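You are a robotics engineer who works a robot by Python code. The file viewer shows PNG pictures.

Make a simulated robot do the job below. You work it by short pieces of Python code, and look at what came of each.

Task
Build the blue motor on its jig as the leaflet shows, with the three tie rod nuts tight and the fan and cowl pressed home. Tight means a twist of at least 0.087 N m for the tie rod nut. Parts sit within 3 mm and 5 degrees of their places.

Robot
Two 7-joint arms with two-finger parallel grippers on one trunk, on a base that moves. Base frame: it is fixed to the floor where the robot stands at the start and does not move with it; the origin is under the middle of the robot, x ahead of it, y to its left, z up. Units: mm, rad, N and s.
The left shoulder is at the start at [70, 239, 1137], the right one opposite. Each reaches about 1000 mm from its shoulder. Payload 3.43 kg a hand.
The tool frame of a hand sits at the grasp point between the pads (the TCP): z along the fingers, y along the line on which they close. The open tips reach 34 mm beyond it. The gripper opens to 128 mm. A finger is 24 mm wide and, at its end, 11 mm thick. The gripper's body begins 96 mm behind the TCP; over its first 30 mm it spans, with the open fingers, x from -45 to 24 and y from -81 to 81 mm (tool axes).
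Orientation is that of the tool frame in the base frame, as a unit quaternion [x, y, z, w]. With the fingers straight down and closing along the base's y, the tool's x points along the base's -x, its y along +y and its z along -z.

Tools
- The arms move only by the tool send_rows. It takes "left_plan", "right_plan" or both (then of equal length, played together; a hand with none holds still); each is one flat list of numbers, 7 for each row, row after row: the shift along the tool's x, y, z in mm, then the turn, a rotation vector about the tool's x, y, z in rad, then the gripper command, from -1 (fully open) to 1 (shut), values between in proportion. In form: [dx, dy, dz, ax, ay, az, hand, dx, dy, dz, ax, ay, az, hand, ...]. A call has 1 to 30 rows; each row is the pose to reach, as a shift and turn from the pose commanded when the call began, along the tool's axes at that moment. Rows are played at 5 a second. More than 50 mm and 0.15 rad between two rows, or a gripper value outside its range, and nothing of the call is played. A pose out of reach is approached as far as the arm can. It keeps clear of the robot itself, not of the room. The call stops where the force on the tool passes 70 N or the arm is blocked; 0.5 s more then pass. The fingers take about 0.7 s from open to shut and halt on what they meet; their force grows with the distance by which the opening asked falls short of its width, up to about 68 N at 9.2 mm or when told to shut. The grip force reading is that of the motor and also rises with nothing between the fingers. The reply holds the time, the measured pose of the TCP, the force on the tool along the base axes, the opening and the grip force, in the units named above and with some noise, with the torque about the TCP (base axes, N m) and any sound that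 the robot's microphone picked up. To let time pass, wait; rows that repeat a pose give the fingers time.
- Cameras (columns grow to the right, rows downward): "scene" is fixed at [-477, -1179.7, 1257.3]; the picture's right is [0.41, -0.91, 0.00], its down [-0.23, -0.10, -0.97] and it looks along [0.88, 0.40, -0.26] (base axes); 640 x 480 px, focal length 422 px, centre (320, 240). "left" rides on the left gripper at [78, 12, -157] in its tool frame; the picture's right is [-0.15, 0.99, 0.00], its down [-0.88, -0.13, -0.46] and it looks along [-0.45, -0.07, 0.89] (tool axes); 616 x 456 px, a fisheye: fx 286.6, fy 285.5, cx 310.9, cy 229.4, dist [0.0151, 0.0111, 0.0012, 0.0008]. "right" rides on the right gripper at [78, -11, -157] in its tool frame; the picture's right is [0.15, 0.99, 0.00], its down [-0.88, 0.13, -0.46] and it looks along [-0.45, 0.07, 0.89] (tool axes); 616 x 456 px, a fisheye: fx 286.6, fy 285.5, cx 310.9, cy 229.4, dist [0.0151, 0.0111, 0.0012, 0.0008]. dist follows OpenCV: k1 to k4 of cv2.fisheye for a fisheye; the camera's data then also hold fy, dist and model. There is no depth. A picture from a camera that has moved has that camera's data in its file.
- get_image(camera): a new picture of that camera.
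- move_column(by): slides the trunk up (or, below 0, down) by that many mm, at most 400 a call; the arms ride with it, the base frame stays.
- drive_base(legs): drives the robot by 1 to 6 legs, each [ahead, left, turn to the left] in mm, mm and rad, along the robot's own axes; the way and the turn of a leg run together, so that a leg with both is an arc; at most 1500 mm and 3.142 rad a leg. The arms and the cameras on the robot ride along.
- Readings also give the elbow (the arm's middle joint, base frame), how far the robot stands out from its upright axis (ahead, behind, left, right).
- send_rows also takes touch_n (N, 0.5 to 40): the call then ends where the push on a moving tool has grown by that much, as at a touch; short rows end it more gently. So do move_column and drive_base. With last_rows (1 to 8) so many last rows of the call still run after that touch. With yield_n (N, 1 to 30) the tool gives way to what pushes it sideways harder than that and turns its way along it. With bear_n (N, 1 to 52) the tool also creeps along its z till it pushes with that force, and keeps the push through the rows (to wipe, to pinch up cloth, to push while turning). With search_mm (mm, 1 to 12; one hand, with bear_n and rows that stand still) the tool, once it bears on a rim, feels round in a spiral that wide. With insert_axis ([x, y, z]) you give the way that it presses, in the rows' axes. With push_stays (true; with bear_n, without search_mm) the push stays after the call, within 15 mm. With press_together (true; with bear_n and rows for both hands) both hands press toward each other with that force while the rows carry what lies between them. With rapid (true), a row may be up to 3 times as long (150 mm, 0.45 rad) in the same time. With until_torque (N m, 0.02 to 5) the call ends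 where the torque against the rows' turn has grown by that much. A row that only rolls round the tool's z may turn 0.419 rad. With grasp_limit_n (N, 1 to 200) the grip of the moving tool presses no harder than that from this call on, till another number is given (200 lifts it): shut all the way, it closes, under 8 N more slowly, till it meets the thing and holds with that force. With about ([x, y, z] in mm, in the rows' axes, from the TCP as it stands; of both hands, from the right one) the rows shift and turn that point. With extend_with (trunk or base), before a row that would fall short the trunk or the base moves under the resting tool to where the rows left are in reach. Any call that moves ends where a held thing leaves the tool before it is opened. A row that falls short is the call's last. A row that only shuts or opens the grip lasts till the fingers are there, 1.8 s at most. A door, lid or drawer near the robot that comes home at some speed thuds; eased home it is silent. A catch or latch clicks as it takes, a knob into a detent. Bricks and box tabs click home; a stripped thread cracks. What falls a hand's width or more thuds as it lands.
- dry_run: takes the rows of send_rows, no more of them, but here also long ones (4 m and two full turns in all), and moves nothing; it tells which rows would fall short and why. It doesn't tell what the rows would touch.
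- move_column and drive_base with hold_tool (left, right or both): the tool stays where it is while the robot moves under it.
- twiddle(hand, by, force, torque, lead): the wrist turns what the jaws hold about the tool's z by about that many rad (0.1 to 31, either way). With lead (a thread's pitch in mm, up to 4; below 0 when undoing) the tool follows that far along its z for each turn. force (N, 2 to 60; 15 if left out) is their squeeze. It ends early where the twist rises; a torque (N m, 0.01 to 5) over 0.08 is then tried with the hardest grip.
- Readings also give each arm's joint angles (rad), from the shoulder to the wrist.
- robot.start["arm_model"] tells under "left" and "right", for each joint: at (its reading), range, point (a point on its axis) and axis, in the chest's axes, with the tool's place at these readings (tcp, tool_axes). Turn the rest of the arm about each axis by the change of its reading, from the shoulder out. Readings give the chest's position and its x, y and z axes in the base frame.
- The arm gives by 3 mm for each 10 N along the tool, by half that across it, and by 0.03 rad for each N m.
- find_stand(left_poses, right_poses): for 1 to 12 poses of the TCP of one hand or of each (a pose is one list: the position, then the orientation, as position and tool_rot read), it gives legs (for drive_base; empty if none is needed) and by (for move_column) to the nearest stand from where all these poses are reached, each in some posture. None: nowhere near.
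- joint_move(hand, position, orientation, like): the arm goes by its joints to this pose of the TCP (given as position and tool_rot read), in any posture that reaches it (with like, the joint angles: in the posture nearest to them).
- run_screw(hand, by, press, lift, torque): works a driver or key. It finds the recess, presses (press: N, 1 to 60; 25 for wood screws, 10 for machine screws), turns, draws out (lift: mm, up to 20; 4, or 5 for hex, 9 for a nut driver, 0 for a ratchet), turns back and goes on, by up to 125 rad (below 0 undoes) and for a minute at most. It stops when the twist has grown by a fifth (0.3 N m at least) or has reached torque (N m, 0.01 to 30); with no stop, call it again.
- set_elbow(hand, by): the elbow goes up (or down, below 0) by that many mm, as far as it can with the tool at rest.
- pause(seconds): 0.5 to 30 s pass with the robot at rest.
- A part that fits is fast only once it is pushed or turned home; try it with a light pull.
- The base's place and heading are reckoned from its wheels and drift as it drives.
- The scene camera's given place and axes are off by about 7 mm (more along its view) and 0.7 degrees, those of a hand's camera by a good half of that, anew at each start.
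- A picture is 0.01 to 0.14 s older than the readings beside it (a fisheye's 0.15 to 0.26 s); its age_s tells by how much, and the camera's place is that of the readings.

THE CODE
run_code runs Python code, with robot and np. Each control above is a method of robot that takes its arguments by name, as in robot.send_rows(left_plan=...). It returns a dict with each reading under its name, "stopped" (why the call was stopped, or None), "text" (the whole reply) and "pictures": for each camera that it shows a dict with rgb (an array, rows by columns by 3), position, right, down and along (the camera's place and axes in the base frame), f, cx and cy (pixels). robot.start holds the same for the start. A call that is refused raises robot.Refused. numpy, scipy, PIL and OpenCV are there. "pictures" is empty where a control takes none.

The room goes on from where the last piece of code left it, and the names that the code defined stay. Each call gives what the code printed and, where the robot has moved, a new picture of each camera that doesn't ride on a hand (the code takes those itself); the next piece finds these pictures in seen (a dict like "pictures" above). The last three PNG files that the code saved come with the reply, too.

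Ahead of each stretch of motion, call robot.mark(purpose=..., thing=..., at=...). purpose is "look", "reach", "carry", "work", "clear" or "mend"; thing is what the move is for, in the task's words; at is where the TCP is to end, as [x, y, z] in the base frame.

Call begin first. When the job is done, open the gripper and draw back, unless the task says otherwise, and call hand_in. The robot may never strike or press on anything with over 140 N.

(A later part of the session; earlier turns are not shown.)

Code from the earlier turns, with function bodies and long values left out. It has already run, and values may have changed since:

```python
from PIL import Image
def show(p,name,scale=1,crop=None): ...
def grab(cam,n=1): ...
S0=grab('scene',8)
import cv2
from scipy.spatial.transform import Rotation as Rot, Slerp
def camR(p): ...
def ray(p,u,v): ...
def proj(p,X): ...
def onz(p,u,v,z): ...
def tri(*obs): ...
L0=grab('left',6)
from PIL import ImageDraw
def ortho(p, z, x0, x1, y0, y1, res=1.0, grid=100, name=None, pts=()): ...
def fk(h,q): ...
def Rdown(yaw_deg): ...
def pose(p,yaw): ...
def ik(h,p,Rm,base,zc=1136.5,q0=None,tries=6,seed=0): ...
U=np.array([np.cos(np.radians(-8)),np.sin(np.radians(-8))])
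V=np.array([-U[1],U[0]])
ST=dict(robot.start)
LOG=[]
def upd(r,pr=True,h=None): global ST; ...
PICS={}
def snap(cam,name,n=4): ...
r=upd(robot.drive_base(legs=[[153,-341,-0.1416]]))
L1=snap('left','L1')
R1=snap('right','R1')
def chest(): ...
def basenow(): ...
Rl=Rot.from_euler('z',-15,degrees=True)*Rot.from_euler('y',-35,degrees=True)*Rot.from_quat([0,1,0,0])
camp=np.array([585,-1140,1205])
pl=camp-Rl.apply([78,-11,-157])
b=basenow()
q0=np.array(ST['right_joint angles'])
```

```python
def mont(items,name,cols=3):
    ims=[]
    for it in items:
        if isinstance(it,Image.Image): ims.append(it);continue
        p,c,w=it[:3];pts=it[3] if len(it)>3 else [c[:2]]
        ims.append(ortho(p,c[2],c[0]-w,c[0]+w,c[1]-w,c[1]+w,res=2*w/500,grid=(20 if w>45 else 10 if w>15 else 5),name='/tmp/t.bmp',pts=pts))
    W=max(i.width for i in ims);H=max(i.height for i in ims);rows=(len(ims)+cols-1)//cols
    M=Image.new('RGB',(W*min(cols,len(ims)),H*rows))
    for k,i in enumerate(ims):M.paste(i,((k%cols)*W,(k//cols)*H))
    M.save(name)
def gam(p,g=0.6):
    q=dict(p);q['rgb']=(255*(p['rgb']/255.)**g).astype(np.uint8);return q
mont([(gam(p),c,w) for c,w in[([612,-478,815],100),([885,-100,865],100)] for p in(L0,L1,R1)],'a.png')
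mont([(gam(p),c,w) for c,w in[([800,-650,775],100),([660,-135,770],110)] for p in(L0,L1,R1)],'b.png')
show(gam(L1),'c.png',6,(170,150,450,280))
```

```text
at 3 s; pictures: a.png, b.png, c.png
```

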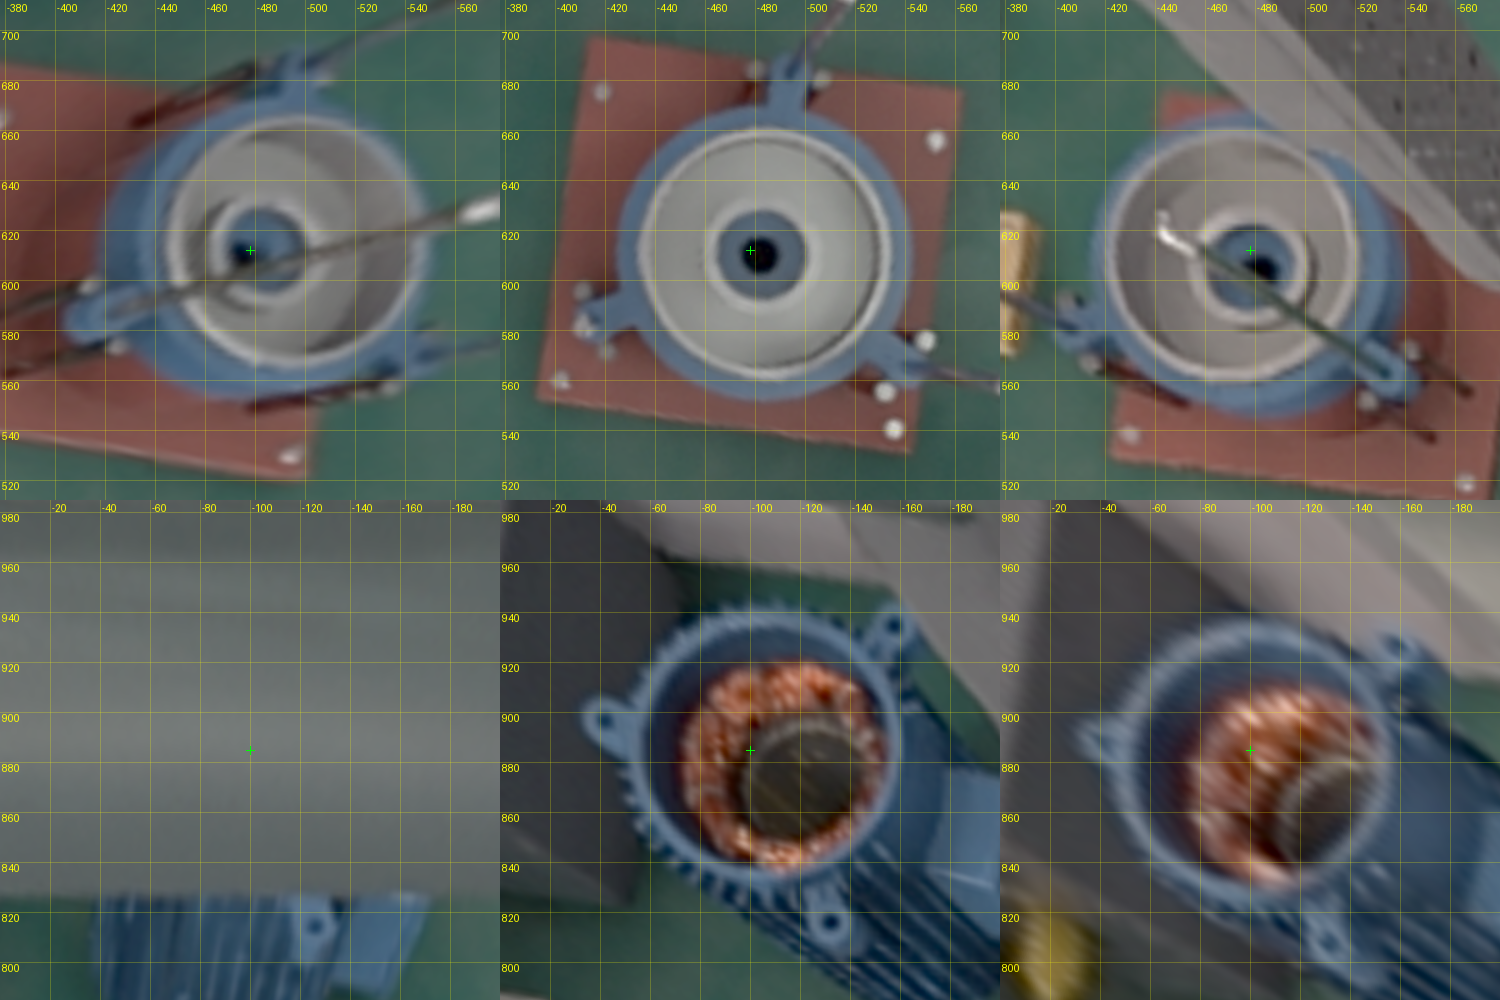

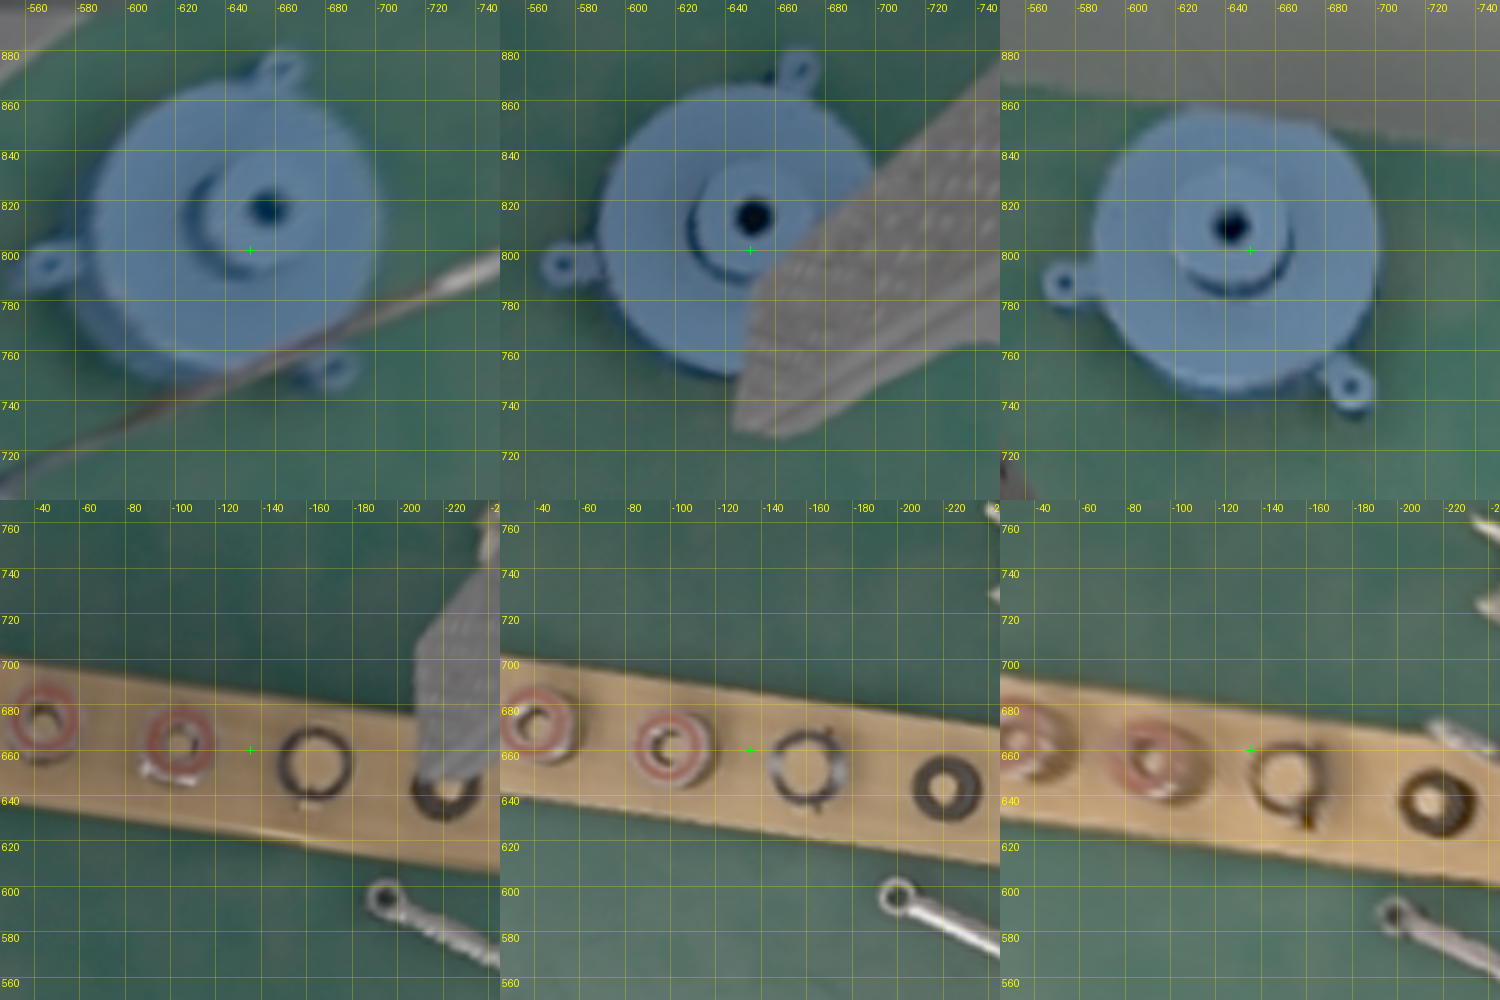

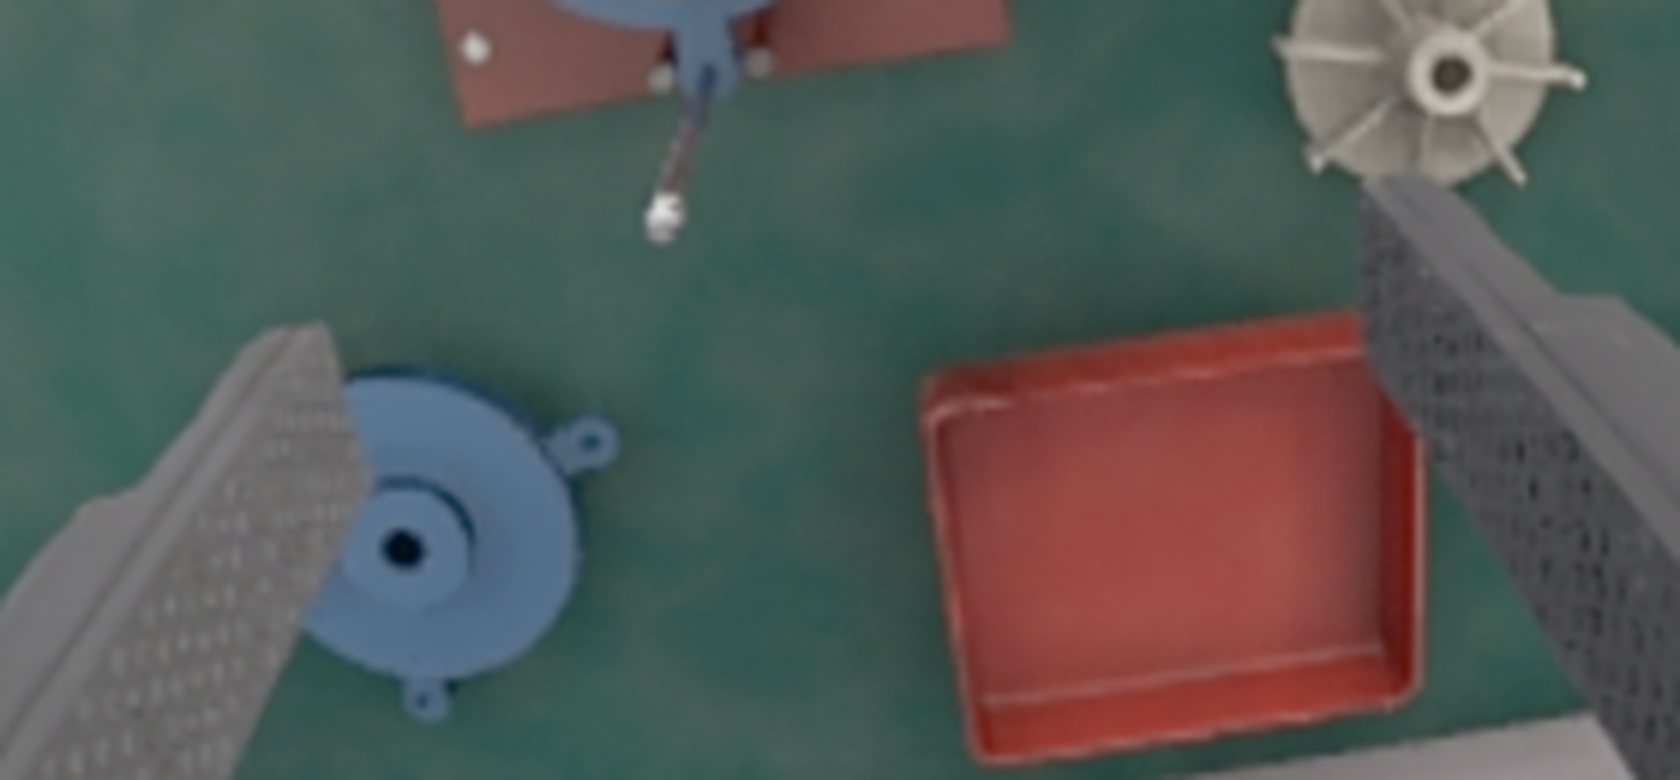

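```python
def meas(h): return np.array(ST[h+'_position'],float),Rot.from_quat(ST[h+'_tool_rot'])
CMD={h:list(meas(h)) for h in('left','right')};GR={'left':128.,'right':128.}
def g_of(o): return float(np.clip(1-2*o/128,-1,1))
def plan(h,wps,v=200,w=0.6,rad=40,acc=0.5):
    # wps: (pos, Rot|None, opening|None)
    P=[np.array(CMD[h][0],float)];Rs=[CMD[h][1]];O=[GR[h]]
    for q in wps:
        q=list(q)+[None]*(3-len(q))
        P.append(np.array(q[0],float));Rs.append(Rs[-1] if q[1] is None else q[1]);O.append(O[-1] if q[2] is None else q[2])
    n=len(P)-1;ss=np.linspace(0,n,200*n+1);P=np.array(P)
    lin=lambda s:np.stack([np.interp(s,range(n+1),P[:,k]) for k in range(3)],-1)
    X=lin(ss);Ls=np.linalg.norm(np.diff(P,axis=0),axis=1)
    for i in range(1,n):
        rr=rad[i-1] if np.ndim(rad) else rad
        rr=min(rr,Ls[i-1]*(.5 if i>1 else .9),Ls[i]*(.5 if i<n-1 else .9))
        if rr<.5: continue
        a=i-rr/Ls[i-1];b_=i+rr/Ls[i];m=(ss>a)&(ss<b_);t=np.interp(ss[m],[a,i,b_],[0,.5,1])[:,None]
        X[m]=(1-t)**2*lin(a)+2*t*(1-t)*P[i]+t**2*lin(b_)
    sl=Slerp(range(n+1),Rot.concatenate(Rs));RR=sl(ss);OO=np.interp(ss,range(n+1),O)
    dt=np.maximum(np.maximum(np.linalg.norm(np.diff(X,axis=0),axis=1)/v,(RR[1:]*RR[:-1].inv()).magnitude()/w),np.abs(np.diff(OO))/200)+1e-7
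    T=np.r_[0,np.cumsum(dt)];ta=min(acc,np.sqrt(T[-1]*acc));N=max(1,int(np.ceil((T[-1]+acc if T[-1]>acc else 2*ta)/.2)))
    tt=np.linspace(0,N*.2,400);vel=np.minimum(1,np.minimum(tt,tt[-1]-tt)/max(ta,1e-3));pos=np.cumsum(vel);pos=pos/pos[-1]*T[-1]
    s=np.interp(np.interp(np.arange(1,N+1)*.2,tt,pos),T,ss);s[-1]=n
    return [(np.array([np.interp(x,ss,X[:,k]) for k in range(3)]),sl(x),float(np.interp(x,ss,OO))) for x in s]
def torows(h,tr):
    p0,R0_=CMD[h];out=[]
    for p,Rr,o in tr: out+=list(R0_.inv().apply(p-p0))+list((R0_.inv()*Rr).as_rotvec())+[g_of(o)]
    return [float(x) for x in out]
def play(trs,pr=True,**kw):
    N=max(len(t) for t in trs.values());trs={h:t+[t[-1]]*(N-len(t)) for h,t in trs.items()}
    for i in range(0,N,30):
        r=robot.send_rows(**{h+'_plan':torows(h,t[i:i+30]) for h,t in trs.items()},**kw)
        upd(r,pr and (i+30>=N or r['stopped']),list(trs)[0] if len(trs)==1 else None)
        for h,t in trs.items():
            e=t[i:i+30][-1];GR[h]=e[2]
            if r['stopped'] or 'bear_n' in kw or 'yield_n' in kw: CMD[h]=[meas(h)[0],e[1] if (meas(h)[1]*e[1].inv()).magnitude()<.012 else meas(h)[1]]
            else: CMD[h]=[e[0],e[1]]
            if pr and i+30>=N: print(h,'meas-cmd',meas(h)[0]-e[0],(meas(h)[1]*e[1].inv()).as_rotvec()*1000)
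        if r['stopped']: print('STOPPED',r['stopped']);break
    return r
def go(h,wps,v=200,w=0.6,rad=40,acc=.5,hold=0,pr=True,**kw):
    t=plan(h,wps,v,w,rad,acc);return play({h:t+[t[-1]]*hold},pr,**kw)
def dry(h,wps,**k):
    t=plan(h,wps,**k)
    if len(t)>30:t=[t[int(i)] for i in np.linspace(0,len(t)-1,30)]
    print(len(t),robot.dry_run(**{h+'_plan':torows(h,t)})['text'])
b=basenow()
for zc in(1137,1217):
  print(zc)
  for h,p,y in[('right',[612,-478,1175],-70),('right',[528,-815,1175],-70),('right',[806,-645,800],-80),('left',[885,-108,870],78),('left',[885,-108,1000],78),('left',[612,-478,1100],-8)]:
    print(h,p,y,ik(h,p,Rdown(y).as_matrix(),b,zc=zc,q0=np.array([1.6,.6,-1.3,1.7,-1.4,1.8,-1]),tries=1))
dry('left',[([661,-200,1050],Rdown(-8),90),([661,-103,860],None,56)])
```

```text
1137
right [612, -478, 1175] -70 (np.float64(0.00028309339294070655), array([ 1.913,  0.385, -1.267,  1.76 , -1.151,  1.913, -0.571]))
right [528, -815, 1175] -70 (np.float64(0.000977470991154135), array([ 2.308,  1.117, -1.761,  1.867, -1.11 ,  1.927, -1.266]))
right [806, -645, 800] -80 (np.float64(0.0003021377471776793), array([ 1.37 ,  0.481, -1.49 ,  1.257, -1.733,  1.506, -1.121]))
left [885, -108, 870] 78 (np.float64(0.00023683303793593246), array([ 1.449,  0.708, -1.437,  1.266, -1.675,  1.598, -1.08 ]))
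left [885, -108, 1000] 78 (np.float64(0.00033424146564710083), array([ 1.628,  0.689, -1.396,  1.232, -1.599,  1.789, -1.088]))
left [612, -478, 1100] -8 (np.float64(0.0024938204561882273), array([ 1.79 ,  0.127, -1.304,  1.678, -1.311,  1.834, -1.516]))
1217
right [612, -478, 1175] -70 (np.float64(0.00031279013484916777), array([ 1.784,  0.414, -1.304,  1.889, -1.262,  1.835, -0.526]))
right [528, -815, 1175] -70 (np.float64(0.00040836542067933164), array([ 1.899,  1.193, -1.423,  1.997, -1.254,  1.927, -1.198]))
right [806, -645, 800] -80 (np.float64(0.00039217334680155915), array([ 1.273,  0.445, -1.526,  1.166, -1.783,  1.39 , -1.161]))
left [885, -108, 870] 78 (np.float64(0.00026844828733854804), array([ 1.344,  0.689, -1.467,  1.221, -1.721,  1.477, -1.1  ]))
left [885, -108, 1000] 78 (np.float64(0.0002512362800588771), array([ 1.516,  0.708, -1.419,  1.268, -1.645,  1.673, -1.077]))
left [612, -478, 1100] -8 (np.float64(0.00934051195216378), array([ 1.708,  0.152, -1.418,  1.766, -1.399,  1.714, -1.495]))
15 every row is in reach
at 3 s; pictures: scene
```

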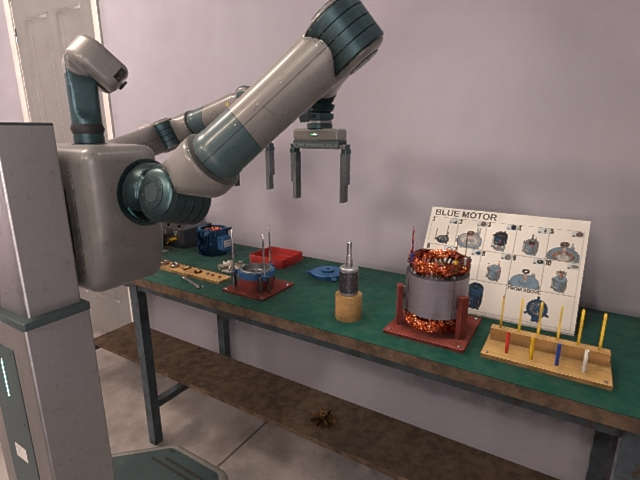

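```python
q0=np.array(ST['right_joint angles']);c,A=chest();c=c+[0,0,70]
for camp,yaw,tilt in[([570,-1000,1230],-45,35),([560,-1060,1230],-35,35)]:
    Rl=Rot.from_euler('z',yaw,degrees=True)*Rot.from_euler('y',-tilt,degrees=True)*Rot.from_quat([0,1,0,0])
    pl=np.array(camp)-Rl.apply([78,-11,-157])
    e,q1=ik('right',pl,Rl.as_matrix(),b,zc=1207,q0=np.array([1.3,1.2,-.9,1.4,-1.4,1.5,-1.8]),tries=1);print(pl,e,q1)
    for t in np.linspace(0,1,9):
        a,Rm,pts=fk('right',q0+(q1-q0)*t);print(A@a+c,A@Rm[:,2],A@pts[3]+c)
```

```text
[  686.634 -1101.078  1146.132] 0.002201089321489107 [ 1.538  1.21  -1.16   1.466 -2.081  1.535 -2.344]
[ 494.732 -750.903 1192.096] [ 0.002 -0.001 -1.   ] [ 205.567 -919.486 1478.27 ]
[ 499.626 -847.24  1213.878] [ 0.168 -0.034 -0.985] [ 139.776 -948.213 1443.356]
[ 492.417 -935.151 1214.609] [ 0.285 -0.069 -0.956] [  94.81  -972.579 1391.914]
[  487.703 -1006.855  1193.913] [ 0.357 -0.098 -0.929] [  75.137 -992.375 1332.522]
[  497.213 -1058.171  1159.898] [ 0.395 -0.121 -0.911] [   81.749 -1007.173  1274.803]
[  526.1   -1088.926  1125.61 ] [ 0.409 -0.149 -0.9  ] [  112.016 -1016.337  1228.019]
[  572.421 -1102.509  1104.653] [ 0.409 -0.196 -0.891] [  160.1   -1019.087  1199.746]
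[  629.078 -1104.563  1108.056] [ 0.405 -0.279 -0.871] [  217.849 -1014.618  1194.826]
[  686.431 -1100.986  1143.204] [ 0.403 -0.404 -0.821] [  275.999 -1002.231  1214.764]
[  692.414 -1139.289  1146.132] 0.0045606456713431 [ 1.557  1.223 -1.172  1.312 -1.975  1.409 -2.646]
[ 494.732 -750.903 1192.096] [ 0.002 -0.001 -1.   ] [ 205.567 -919.486 1478.27 ]
[ 505.536 -848.065 1219.115] [ 0.188 -0.017 -0.982] [ 139.288 -947.785 1443.969]
[ 501.489 -940.184 1224.893] [ 0.325 -0.042 -0.945] [  93.786 -971.883 1393.008]
[  497.483 -1017.966  1207.371] [ 0.413 -0.067 -0.908] [  73.559 -991.588 1334.006]
[  506.34  -1075.783  1173.849] [ 0.462 -0.088 -0.882] [   79.602 -1006.483  1276.629]
[  534.284 -1112.45   1137.566] [ 0.483 -0.109 -0.869] [  109.261 -1015.929  1230.18 ]
[  579.873 -1131.039  1112.961] [ 0.485 -0.146 -0.862] [  156.657 -1019.138  1202.255]
[  635.887 -1137.642  1112.052] [ 0.477 -0.215 -0.852] [  213.587 -1015.284  1197.686]
[  692.21  -1139.198  1143.127] [ 0.467 -0.328 -0.821] [  270.741 -1003.646  1217.942]
at 3 s; pictures: none, as the robot has not moved
```

```python
Rl=Rot.from_euler('z',-42,degrees=True)*Rot.from_euler('y',-35,degrees=True)*Rot.from_quat([0,1,0,0])
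pl=np.array([570,-1020,1255])-Rl.apply([78,-11,-157])
e,q1=ik('right',pl,Rl.as_matrix(),b,zc=1217,q0=np.array([1.3,1.2,-.9,1.4,-1.4,1.5,-1.8]),tries=1);print(pl,e,q1)
robot.mark(purpose='look',thing='leaflet',at=[float(x) for x in pl])
upd(robot.move_column(by=80))
L2=snap('left','L2');R2=snap('right','R2')
r=upd(robot.joint_move(hand='right',position=[float(x) for x in pl],orientation=[float(x) for x in Rl.as_quat()],like=[float(x) for x in q1]))
CMD={h:list(meas(h)) for h in('left','right')}
R3=snap('right','R3',8);L3=snap('left','L3')
show(R3['rgb'][::-1,::-1],'a.png',2)
```

```text
[  691.764 -1114.835  1171.132] 0.0028455945199080835 [ 1.541  1.193 -1.111  1.392 -2.069  1.531 -2.462]
time_s: 4.7 | left_position: [666.2, -449.6, 1194.5] | left_tool_rot: [0.075, 0.997, 0.001, -0.001] | left_wrist_force: [0.4, -0.2, 0.7] | left_ft_torque: [0.0, 0.02, -0.01] | left_opening: 127.8 | left_grip_force: 0.0 | left_joint angles: [1.798, 0.19, -1.29, 1.59, -1.332, 1.883, -1.674] | right_position: [499.8, -753.1, 1198.3] | right_tool_rot: [0.075, 0.997, 0.001, -0.002] | right_wrist_force: [-0.8, -0.8, -0.4] | right_ft_torque: [0.03, 0.0, 0.01] | right_opening: 127.9 | right_grip_force: 0.0 | right_joint angles: [-0.25, 2.264, 0.504, 2.133, -0.909, 1.36, -2.386]
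time_s: 10.7 | left_position: [666.5, -449.1, 1194.9] | left_tool_rot: [0.075, 0.997, 0.001, -0.001] | left_wrist_force: [0.1, -0.7, -0.7] | left_ft_torque: [-0.01, 0.01, -0.02] | left_opening: 127.8 | left_grip_force: 0.1 | left_joint angles: [1.805, 0.194, -1.297, 1.592, -1.326, 1.876, -1.674] | right_position: [691.8, -1115.4, 1171.3] | right_tool_rot: [0.342, 0.89, -0.109, 0.28] | right_wrist_force: [0.3, -0.8, -0.2] | right_ft_torque: [0.02, 0.03, 0.01] | right_opening: 127.9 | right_grip_force: 0.1 | right_joint angles: [1.534, 1.199, -1.08, 1.414, -2.077, 1.553, -2.459]
at 11 s; pictures: scene, a.png
```

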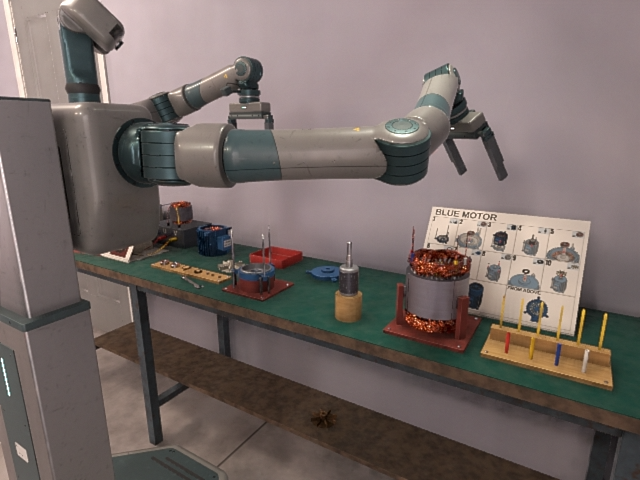

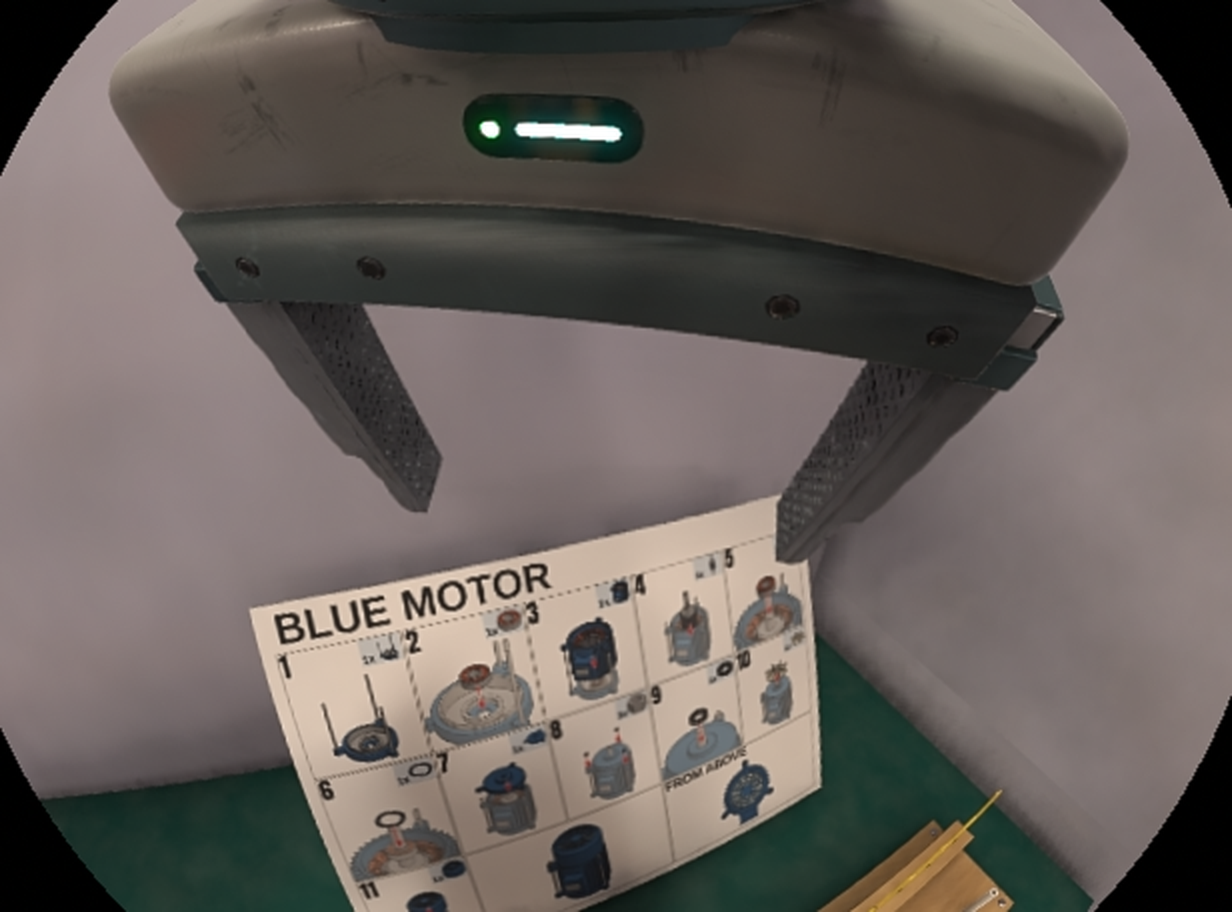

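```python
R3=snap('right','R3',12)
TL,e1=tri((S0,432,206.3),(R3,615-124.7,455-303.5));TR,e2=tri((S0,590.7,221),(R3,615-394,455-246.5));BR,e3=tri((S0,574,336),(R3,615-410.5,455-393.5))
print(TL,TR,BR,e1,e2,e3)
def leaf(p,a0,a1,b0,b1,W,H,name):
    a,b_=np.meshgrid(np.linspace(a0,a1,W),np.linspace(b0,b1,H))
    X=TL+a[...,None]*(TR-TL)+b_[...,None]*(BR-TR);uv=proj(p,X).astype(np.float32)
    Image.fromarray(cv2.remap(gam(p,.7)['rgb'],uv[...,0],uv[...,1],cv2.INTER_LANCZOS4)).save(name)
leaf(R3,-.02,1.02,-.02,1.02,1600,1200,'a.png')
```

```text
[ 844.344 -976.53  1024.552] [  787.254 -1380.571  1023.807] [  636.647 -1366.029   767.545] [3.17, 7.79] [0.73, 1.06] [1.85, 2.16]
at 11 s; pictures: a.png
```

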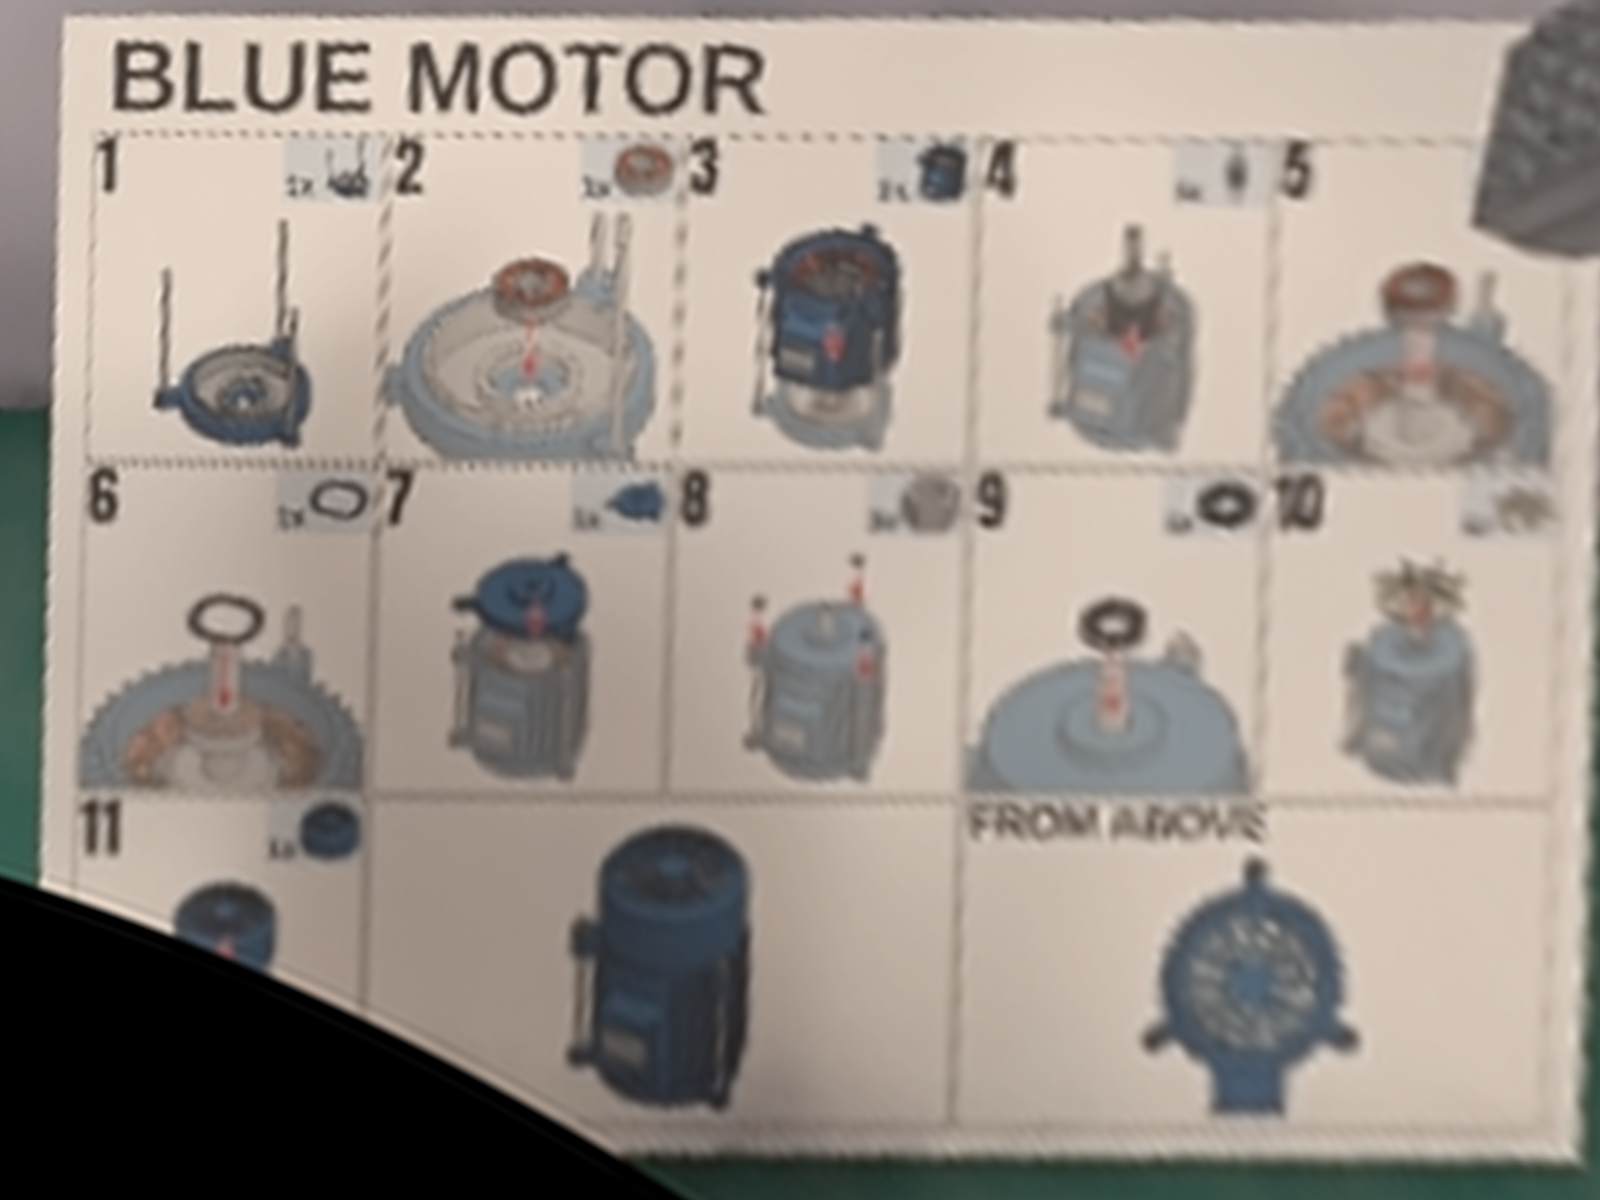

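```python
tl=plan('left',[([661,-125,980],Rdown(-8),75),([661,-103,860],None,56)],rad=100)
tr=plan('right',[([560,-860,1160],Rdown(-8),70),([528,-815,1050],None,44)],rad=60,w=.55)
print(len(tl),len(tr))
N=max(len(tl),len(tr));print(robot.dry_run(left_plan=torows('left',tl+[tl[-1]]*(N-len(tl))),right_plan=torows('right',tr+[tr[-1]]*(N-len(tr))))['text'])
robot.mark(purpose='reach',thing='lower bearing',at=[661,-103,860])
play({'left':tl,'right':tr})
L4=snap('left','L4');R4=snap('right','R4')
show(L4,'a.png',2);show(R4,'b.png',2)
```

```text
16 14
every row is in reach
time_s: 15.2 | left_position: [660.6, -101.7, 860.6] | left_tool_rot: [0.07, 0.998, 0.001, 0.002] | left_wrist_force: [-0.1, 0.9, -0.5] | left_ft_torque: [0.02, 0.04, 0.0] | left_opening: 57.2 | left_grip_force: 0.1 | left_joint angles: [1.388, 1.045, -1.688, 2.105, -1.799, 1.382, -2.044] | right_position: [528.5, -815.7, 1049.5] | right_tool_rot: [0.07, 0.998, 0.001, -0.002] | right_wrist_force: [0.1, -0.6, 0.1] | right_ft_torque: [-0.02, 0.02, 0.01] | right_opening: 45.3 | right_grip_force: 0.0 | right_joint angles: [1.562, 1.267, -1.347, 2.124, -1.457, 1.754, -2.286] | left joints allow a turn about the tool's z of: [0.873, -5.061] | right joints allow a turn about the tool's z of: [5.236, -0.698]
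left meas-cmd [-0.4  1.3  0.6] [ 1.715 -4.128 -0.425]
right meas-cmd [ 0.5 -0.7 -0.5] [ 2.273  3.849 -0.425]
at 15 s; pictures: scene, a.png, b.png
```

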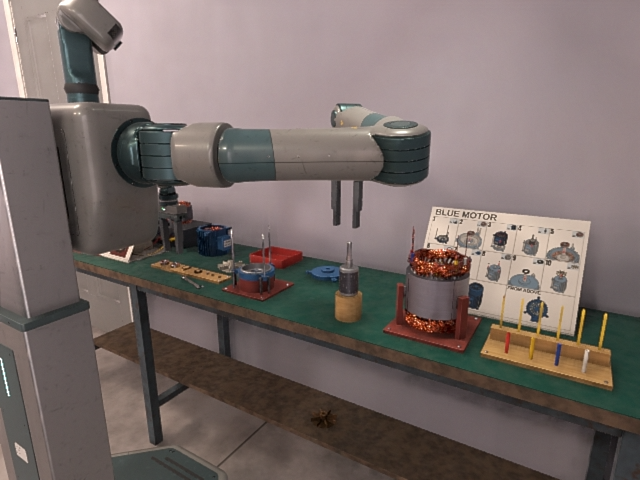

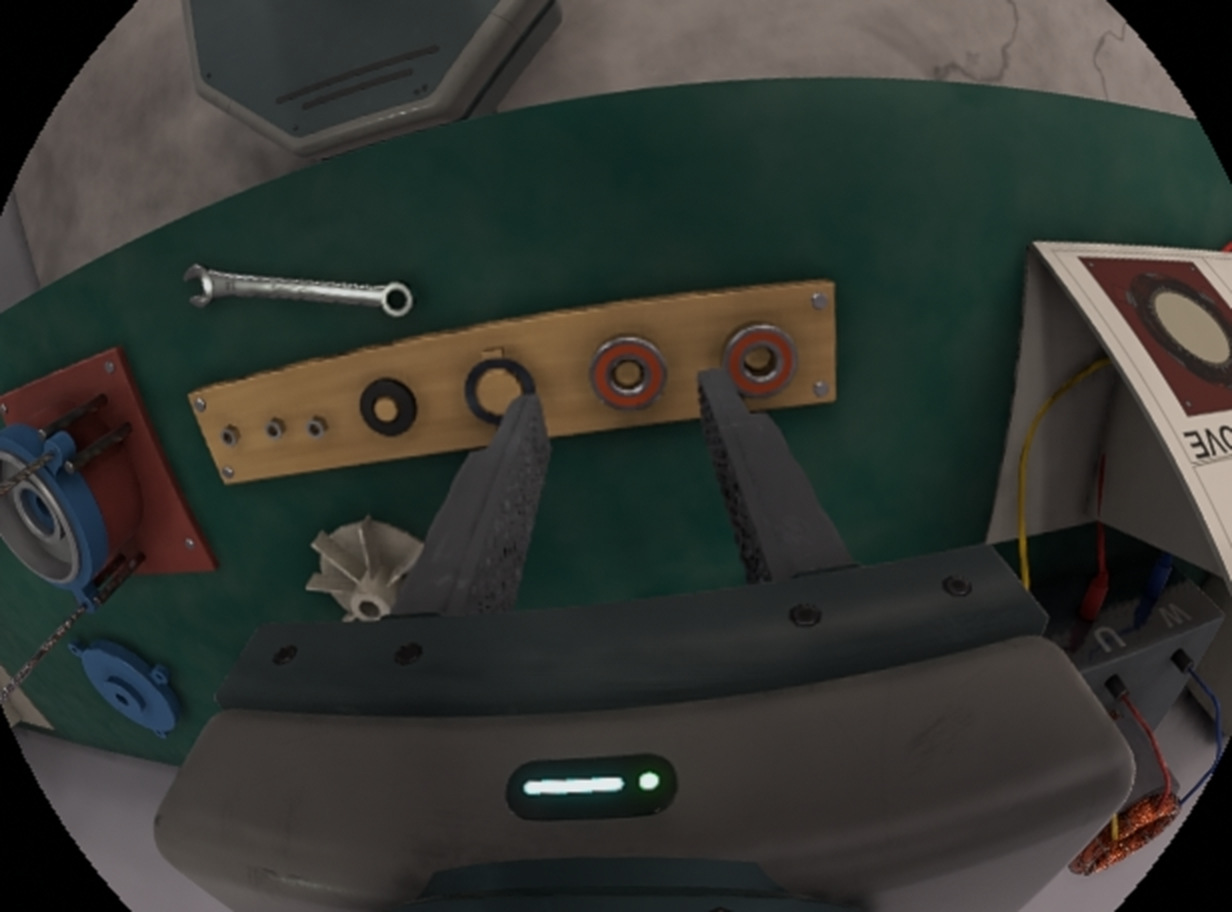

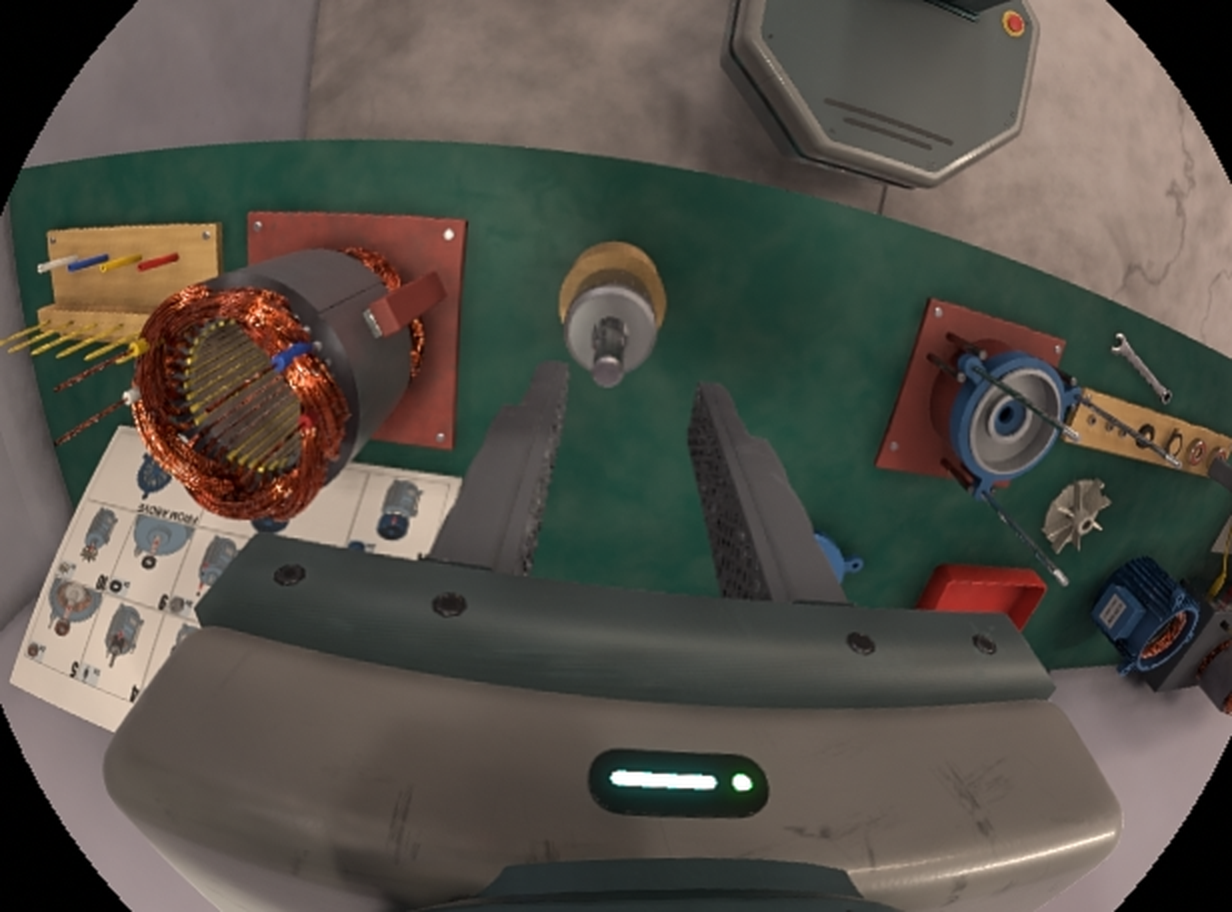

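```python
NOM={}
for h in('left','right'):
    ps=[p for p in PICS.values() if p['cam']==h]
    Rc=Rot.concatenate([Rot.from_quat(p['tq']).inv()*Rot.from_matrix(camR(p)) for p in ps]).mean()
    tc=[camR(p).T@(p['position']-p['tp']) for p in ps];print(h,np.array(tc),Rc.as_matrix().T,Rc.apply(np.mean(tc,0)))
    NOM[h]=(Rc.apply(np.mean(tc,0)),Rc)
def toolcam(p,cal=None):
    t,Rc=(cal or NOM)[p['cam']];q=dict(p);M=Rc.as_matrix();q['position']=t;q['right'],q['down'],q['along']=M.T;return q
def zoom(p,box,s,pts=(),lines=(),g=.6,step=5):
    I=Image.fromarray(gam(p,g)['rgb']).crop(box);I=I.resize((I.width*s,I.height*s),Image.BICUBIC);d=ImageDraw.Draw(I,'RGBA')
    f=lambda u:((u[0]+.5-box[0])*s,(u[1]+.5-box[1])*s)
    for u in range(-(-box[0]//step)*step,box[2],step):
        x=f((u,0))[0];d.line([(x,0),(x,I.height)],fill=(255,255,0,35));d.text((x+1,0),str(u),fill=(255,255,0,255))
    for v in range(-(-box[1]//step)*step,box[3],step):
        y=f((0,v))[1];d.line([(0,y),(I.width,y)],fill=(255,255,0,35));d.text((0,y+1),str(v),fill=(255,255,0,255))
    for l in lines: d.line([f(u) for u in l],fill=(255,0,0,160))
    for u in pts:
        x,y=f(u);d.line([(x-4,y),(x+4,y)],fill=(0,255,0,255));d.line([(x,y-4),(x,y+4)],fill=(0,255,0,255))
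    return I
def fingviews(p,cal=None):
    q=toolcam(p,cal);o=p['open']/2;out=[]
    for s in(-1,1):
        X=np.array([[12,s*o,z] for z in np.linspace(-60,34,8)]+[[-12,s*o,z] for z in np.linspace(34,-60,8)])
        c=proj(q,[0,s*o,34]).astype(int);out.append(zoom(p,(c[0]-25,c[1]-25,c[0]+25,c[1]+25),10,lines=[proj(q,X)]))
    return out
mont(fingviews(L3)+fingviews(L4),'a.png',2);mont(fingviews(R3)+fingviews(R4),'b.png',2)
```

```text
left [[   0.386    1.234 -176.007]
 [   0.267    0.699 -175.274]
 [   0.088    1.989 -174.737]
 [  -0.147    1.845 -176.725]
 [  -1.061    0.7   -177.843]] [[-0.146  0.989  0.001]
 [-0.881 -0.13  -0.455]
 [-0.45  -0.067  0.89 ]] [  78.136   11.529 -157.419]
right [[  -0.334    1.811 -175.332]
 [  -0.2      0.566 -174.862]
 [   0.06     1.777 -174.852]
 [  -0.877    0.844 -174.696]
 [  -1.446    2.165 -175.532]] [[ 0.147  0.989 -0.001]
 [-0.88   0.13  -0.456]
 [-0.451  0.067  0.89 ]] [  77.587  -12.181 -156.456]
at 15 s; pictures: a.png, b.png
```

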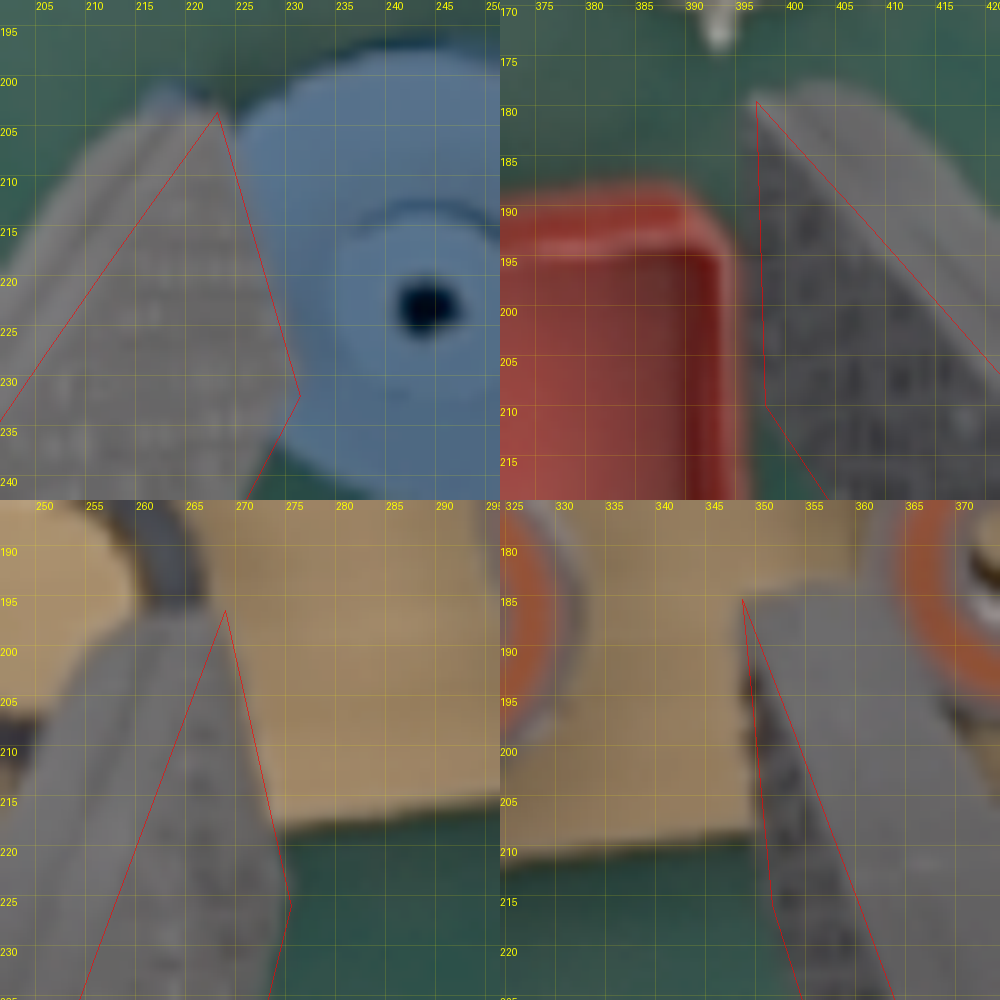

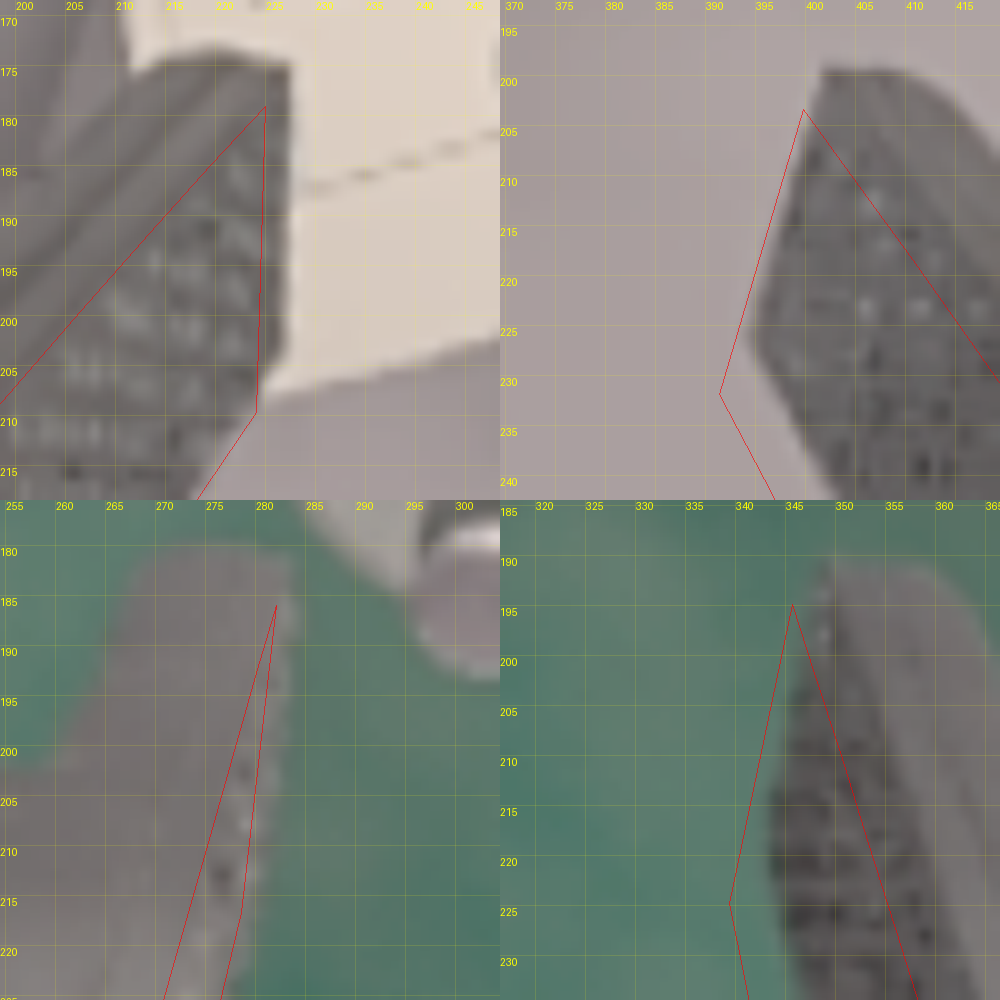

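```python
for n in('L1','L2','L3','L4','R1','R2','R4'): p=PICS[n];print(n,p['position'],p['tp'],(Rot.from_matrix(camR(p))*NOM[p['cam']][1].inv()*Rot.from_quat(p['tq']).inv()).as_rotvec()*1000)
def tex(p,z=755,box=(380,1000,-1000,120)):
    im=ortho(p,z,*box,res=1.0).astype(np.float32)+1
    m=((im[...,1]>1.25*im[...,0])&(im[...,1]>1.05*im[...,2])&(im[...,1]>20)).astype(np.uint8);m=cv2.erode(m,np.ones((13,13),np.uint8)).astype(np.float32)
    g=np.log(im.sum(-1));bl=lambda s:cv2.GaussianBlur(g*m,(0,0),s)/(cv2.GaussianBlur(m,(0,0),s)+1e-6)
    return (bl(2)-bl(9))*m,m
ims=[Image.fromarray(np.clip(128+2500*tex(PICS[n])[0],0,255).astype(np.uint8)).convert('RGB').resize((784,434)) for n in('L1','L4','R1','R4')]
mont(ims,'a.png',2)
mont([(gam(L4),[661,-103,773],30),(gam(L4),[652,-160,768],30),(gam(L4),[643,-220,768],30),(gam(L4),[633,-295,766],45),(gam(L4),[735,-283,785],60),(gam(L4),[610,-481,818],90)],'b.png')
show(gam(L4),'c.png',8,(0,190,130,380))
```

```text
L1 [ 590.5 -426.1 1271. ] [ 665.7 -449.4 1114.4] [-1.115  0.518  0.192]
L2 [ 592.2 -427.1 1351.2] [ 666.2 -449.6 1194.5] [ 0.639 -0.095 -0.528]
L3 [ 591.2 -426.6 1353.2] [ 666.5 -449.1 1194.9] [ 0.872 -1.582 -0.03 ]
L4 [ 582.7  -80.  1019. ] [ 660.6 -101.7  860.6] [-0.397  0.062 -1.811]
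R1 [ 421.2 -753.3 1275.4] [ 500.  -752.7 1119.3] [0.161 0.833 0.104]
R2 [ 422.  -753.3 1354.9] [ 499.8 -753.1 1198.3] [ 0.166 -1.697 -0.049]
R4 [ 450.8 -818.2 1206.9] [ 528.5 -815.7 1049.5] [ 0.433 -1.382 -0.536]
at 15 s; pictures: a.png, b.png, c.png
```

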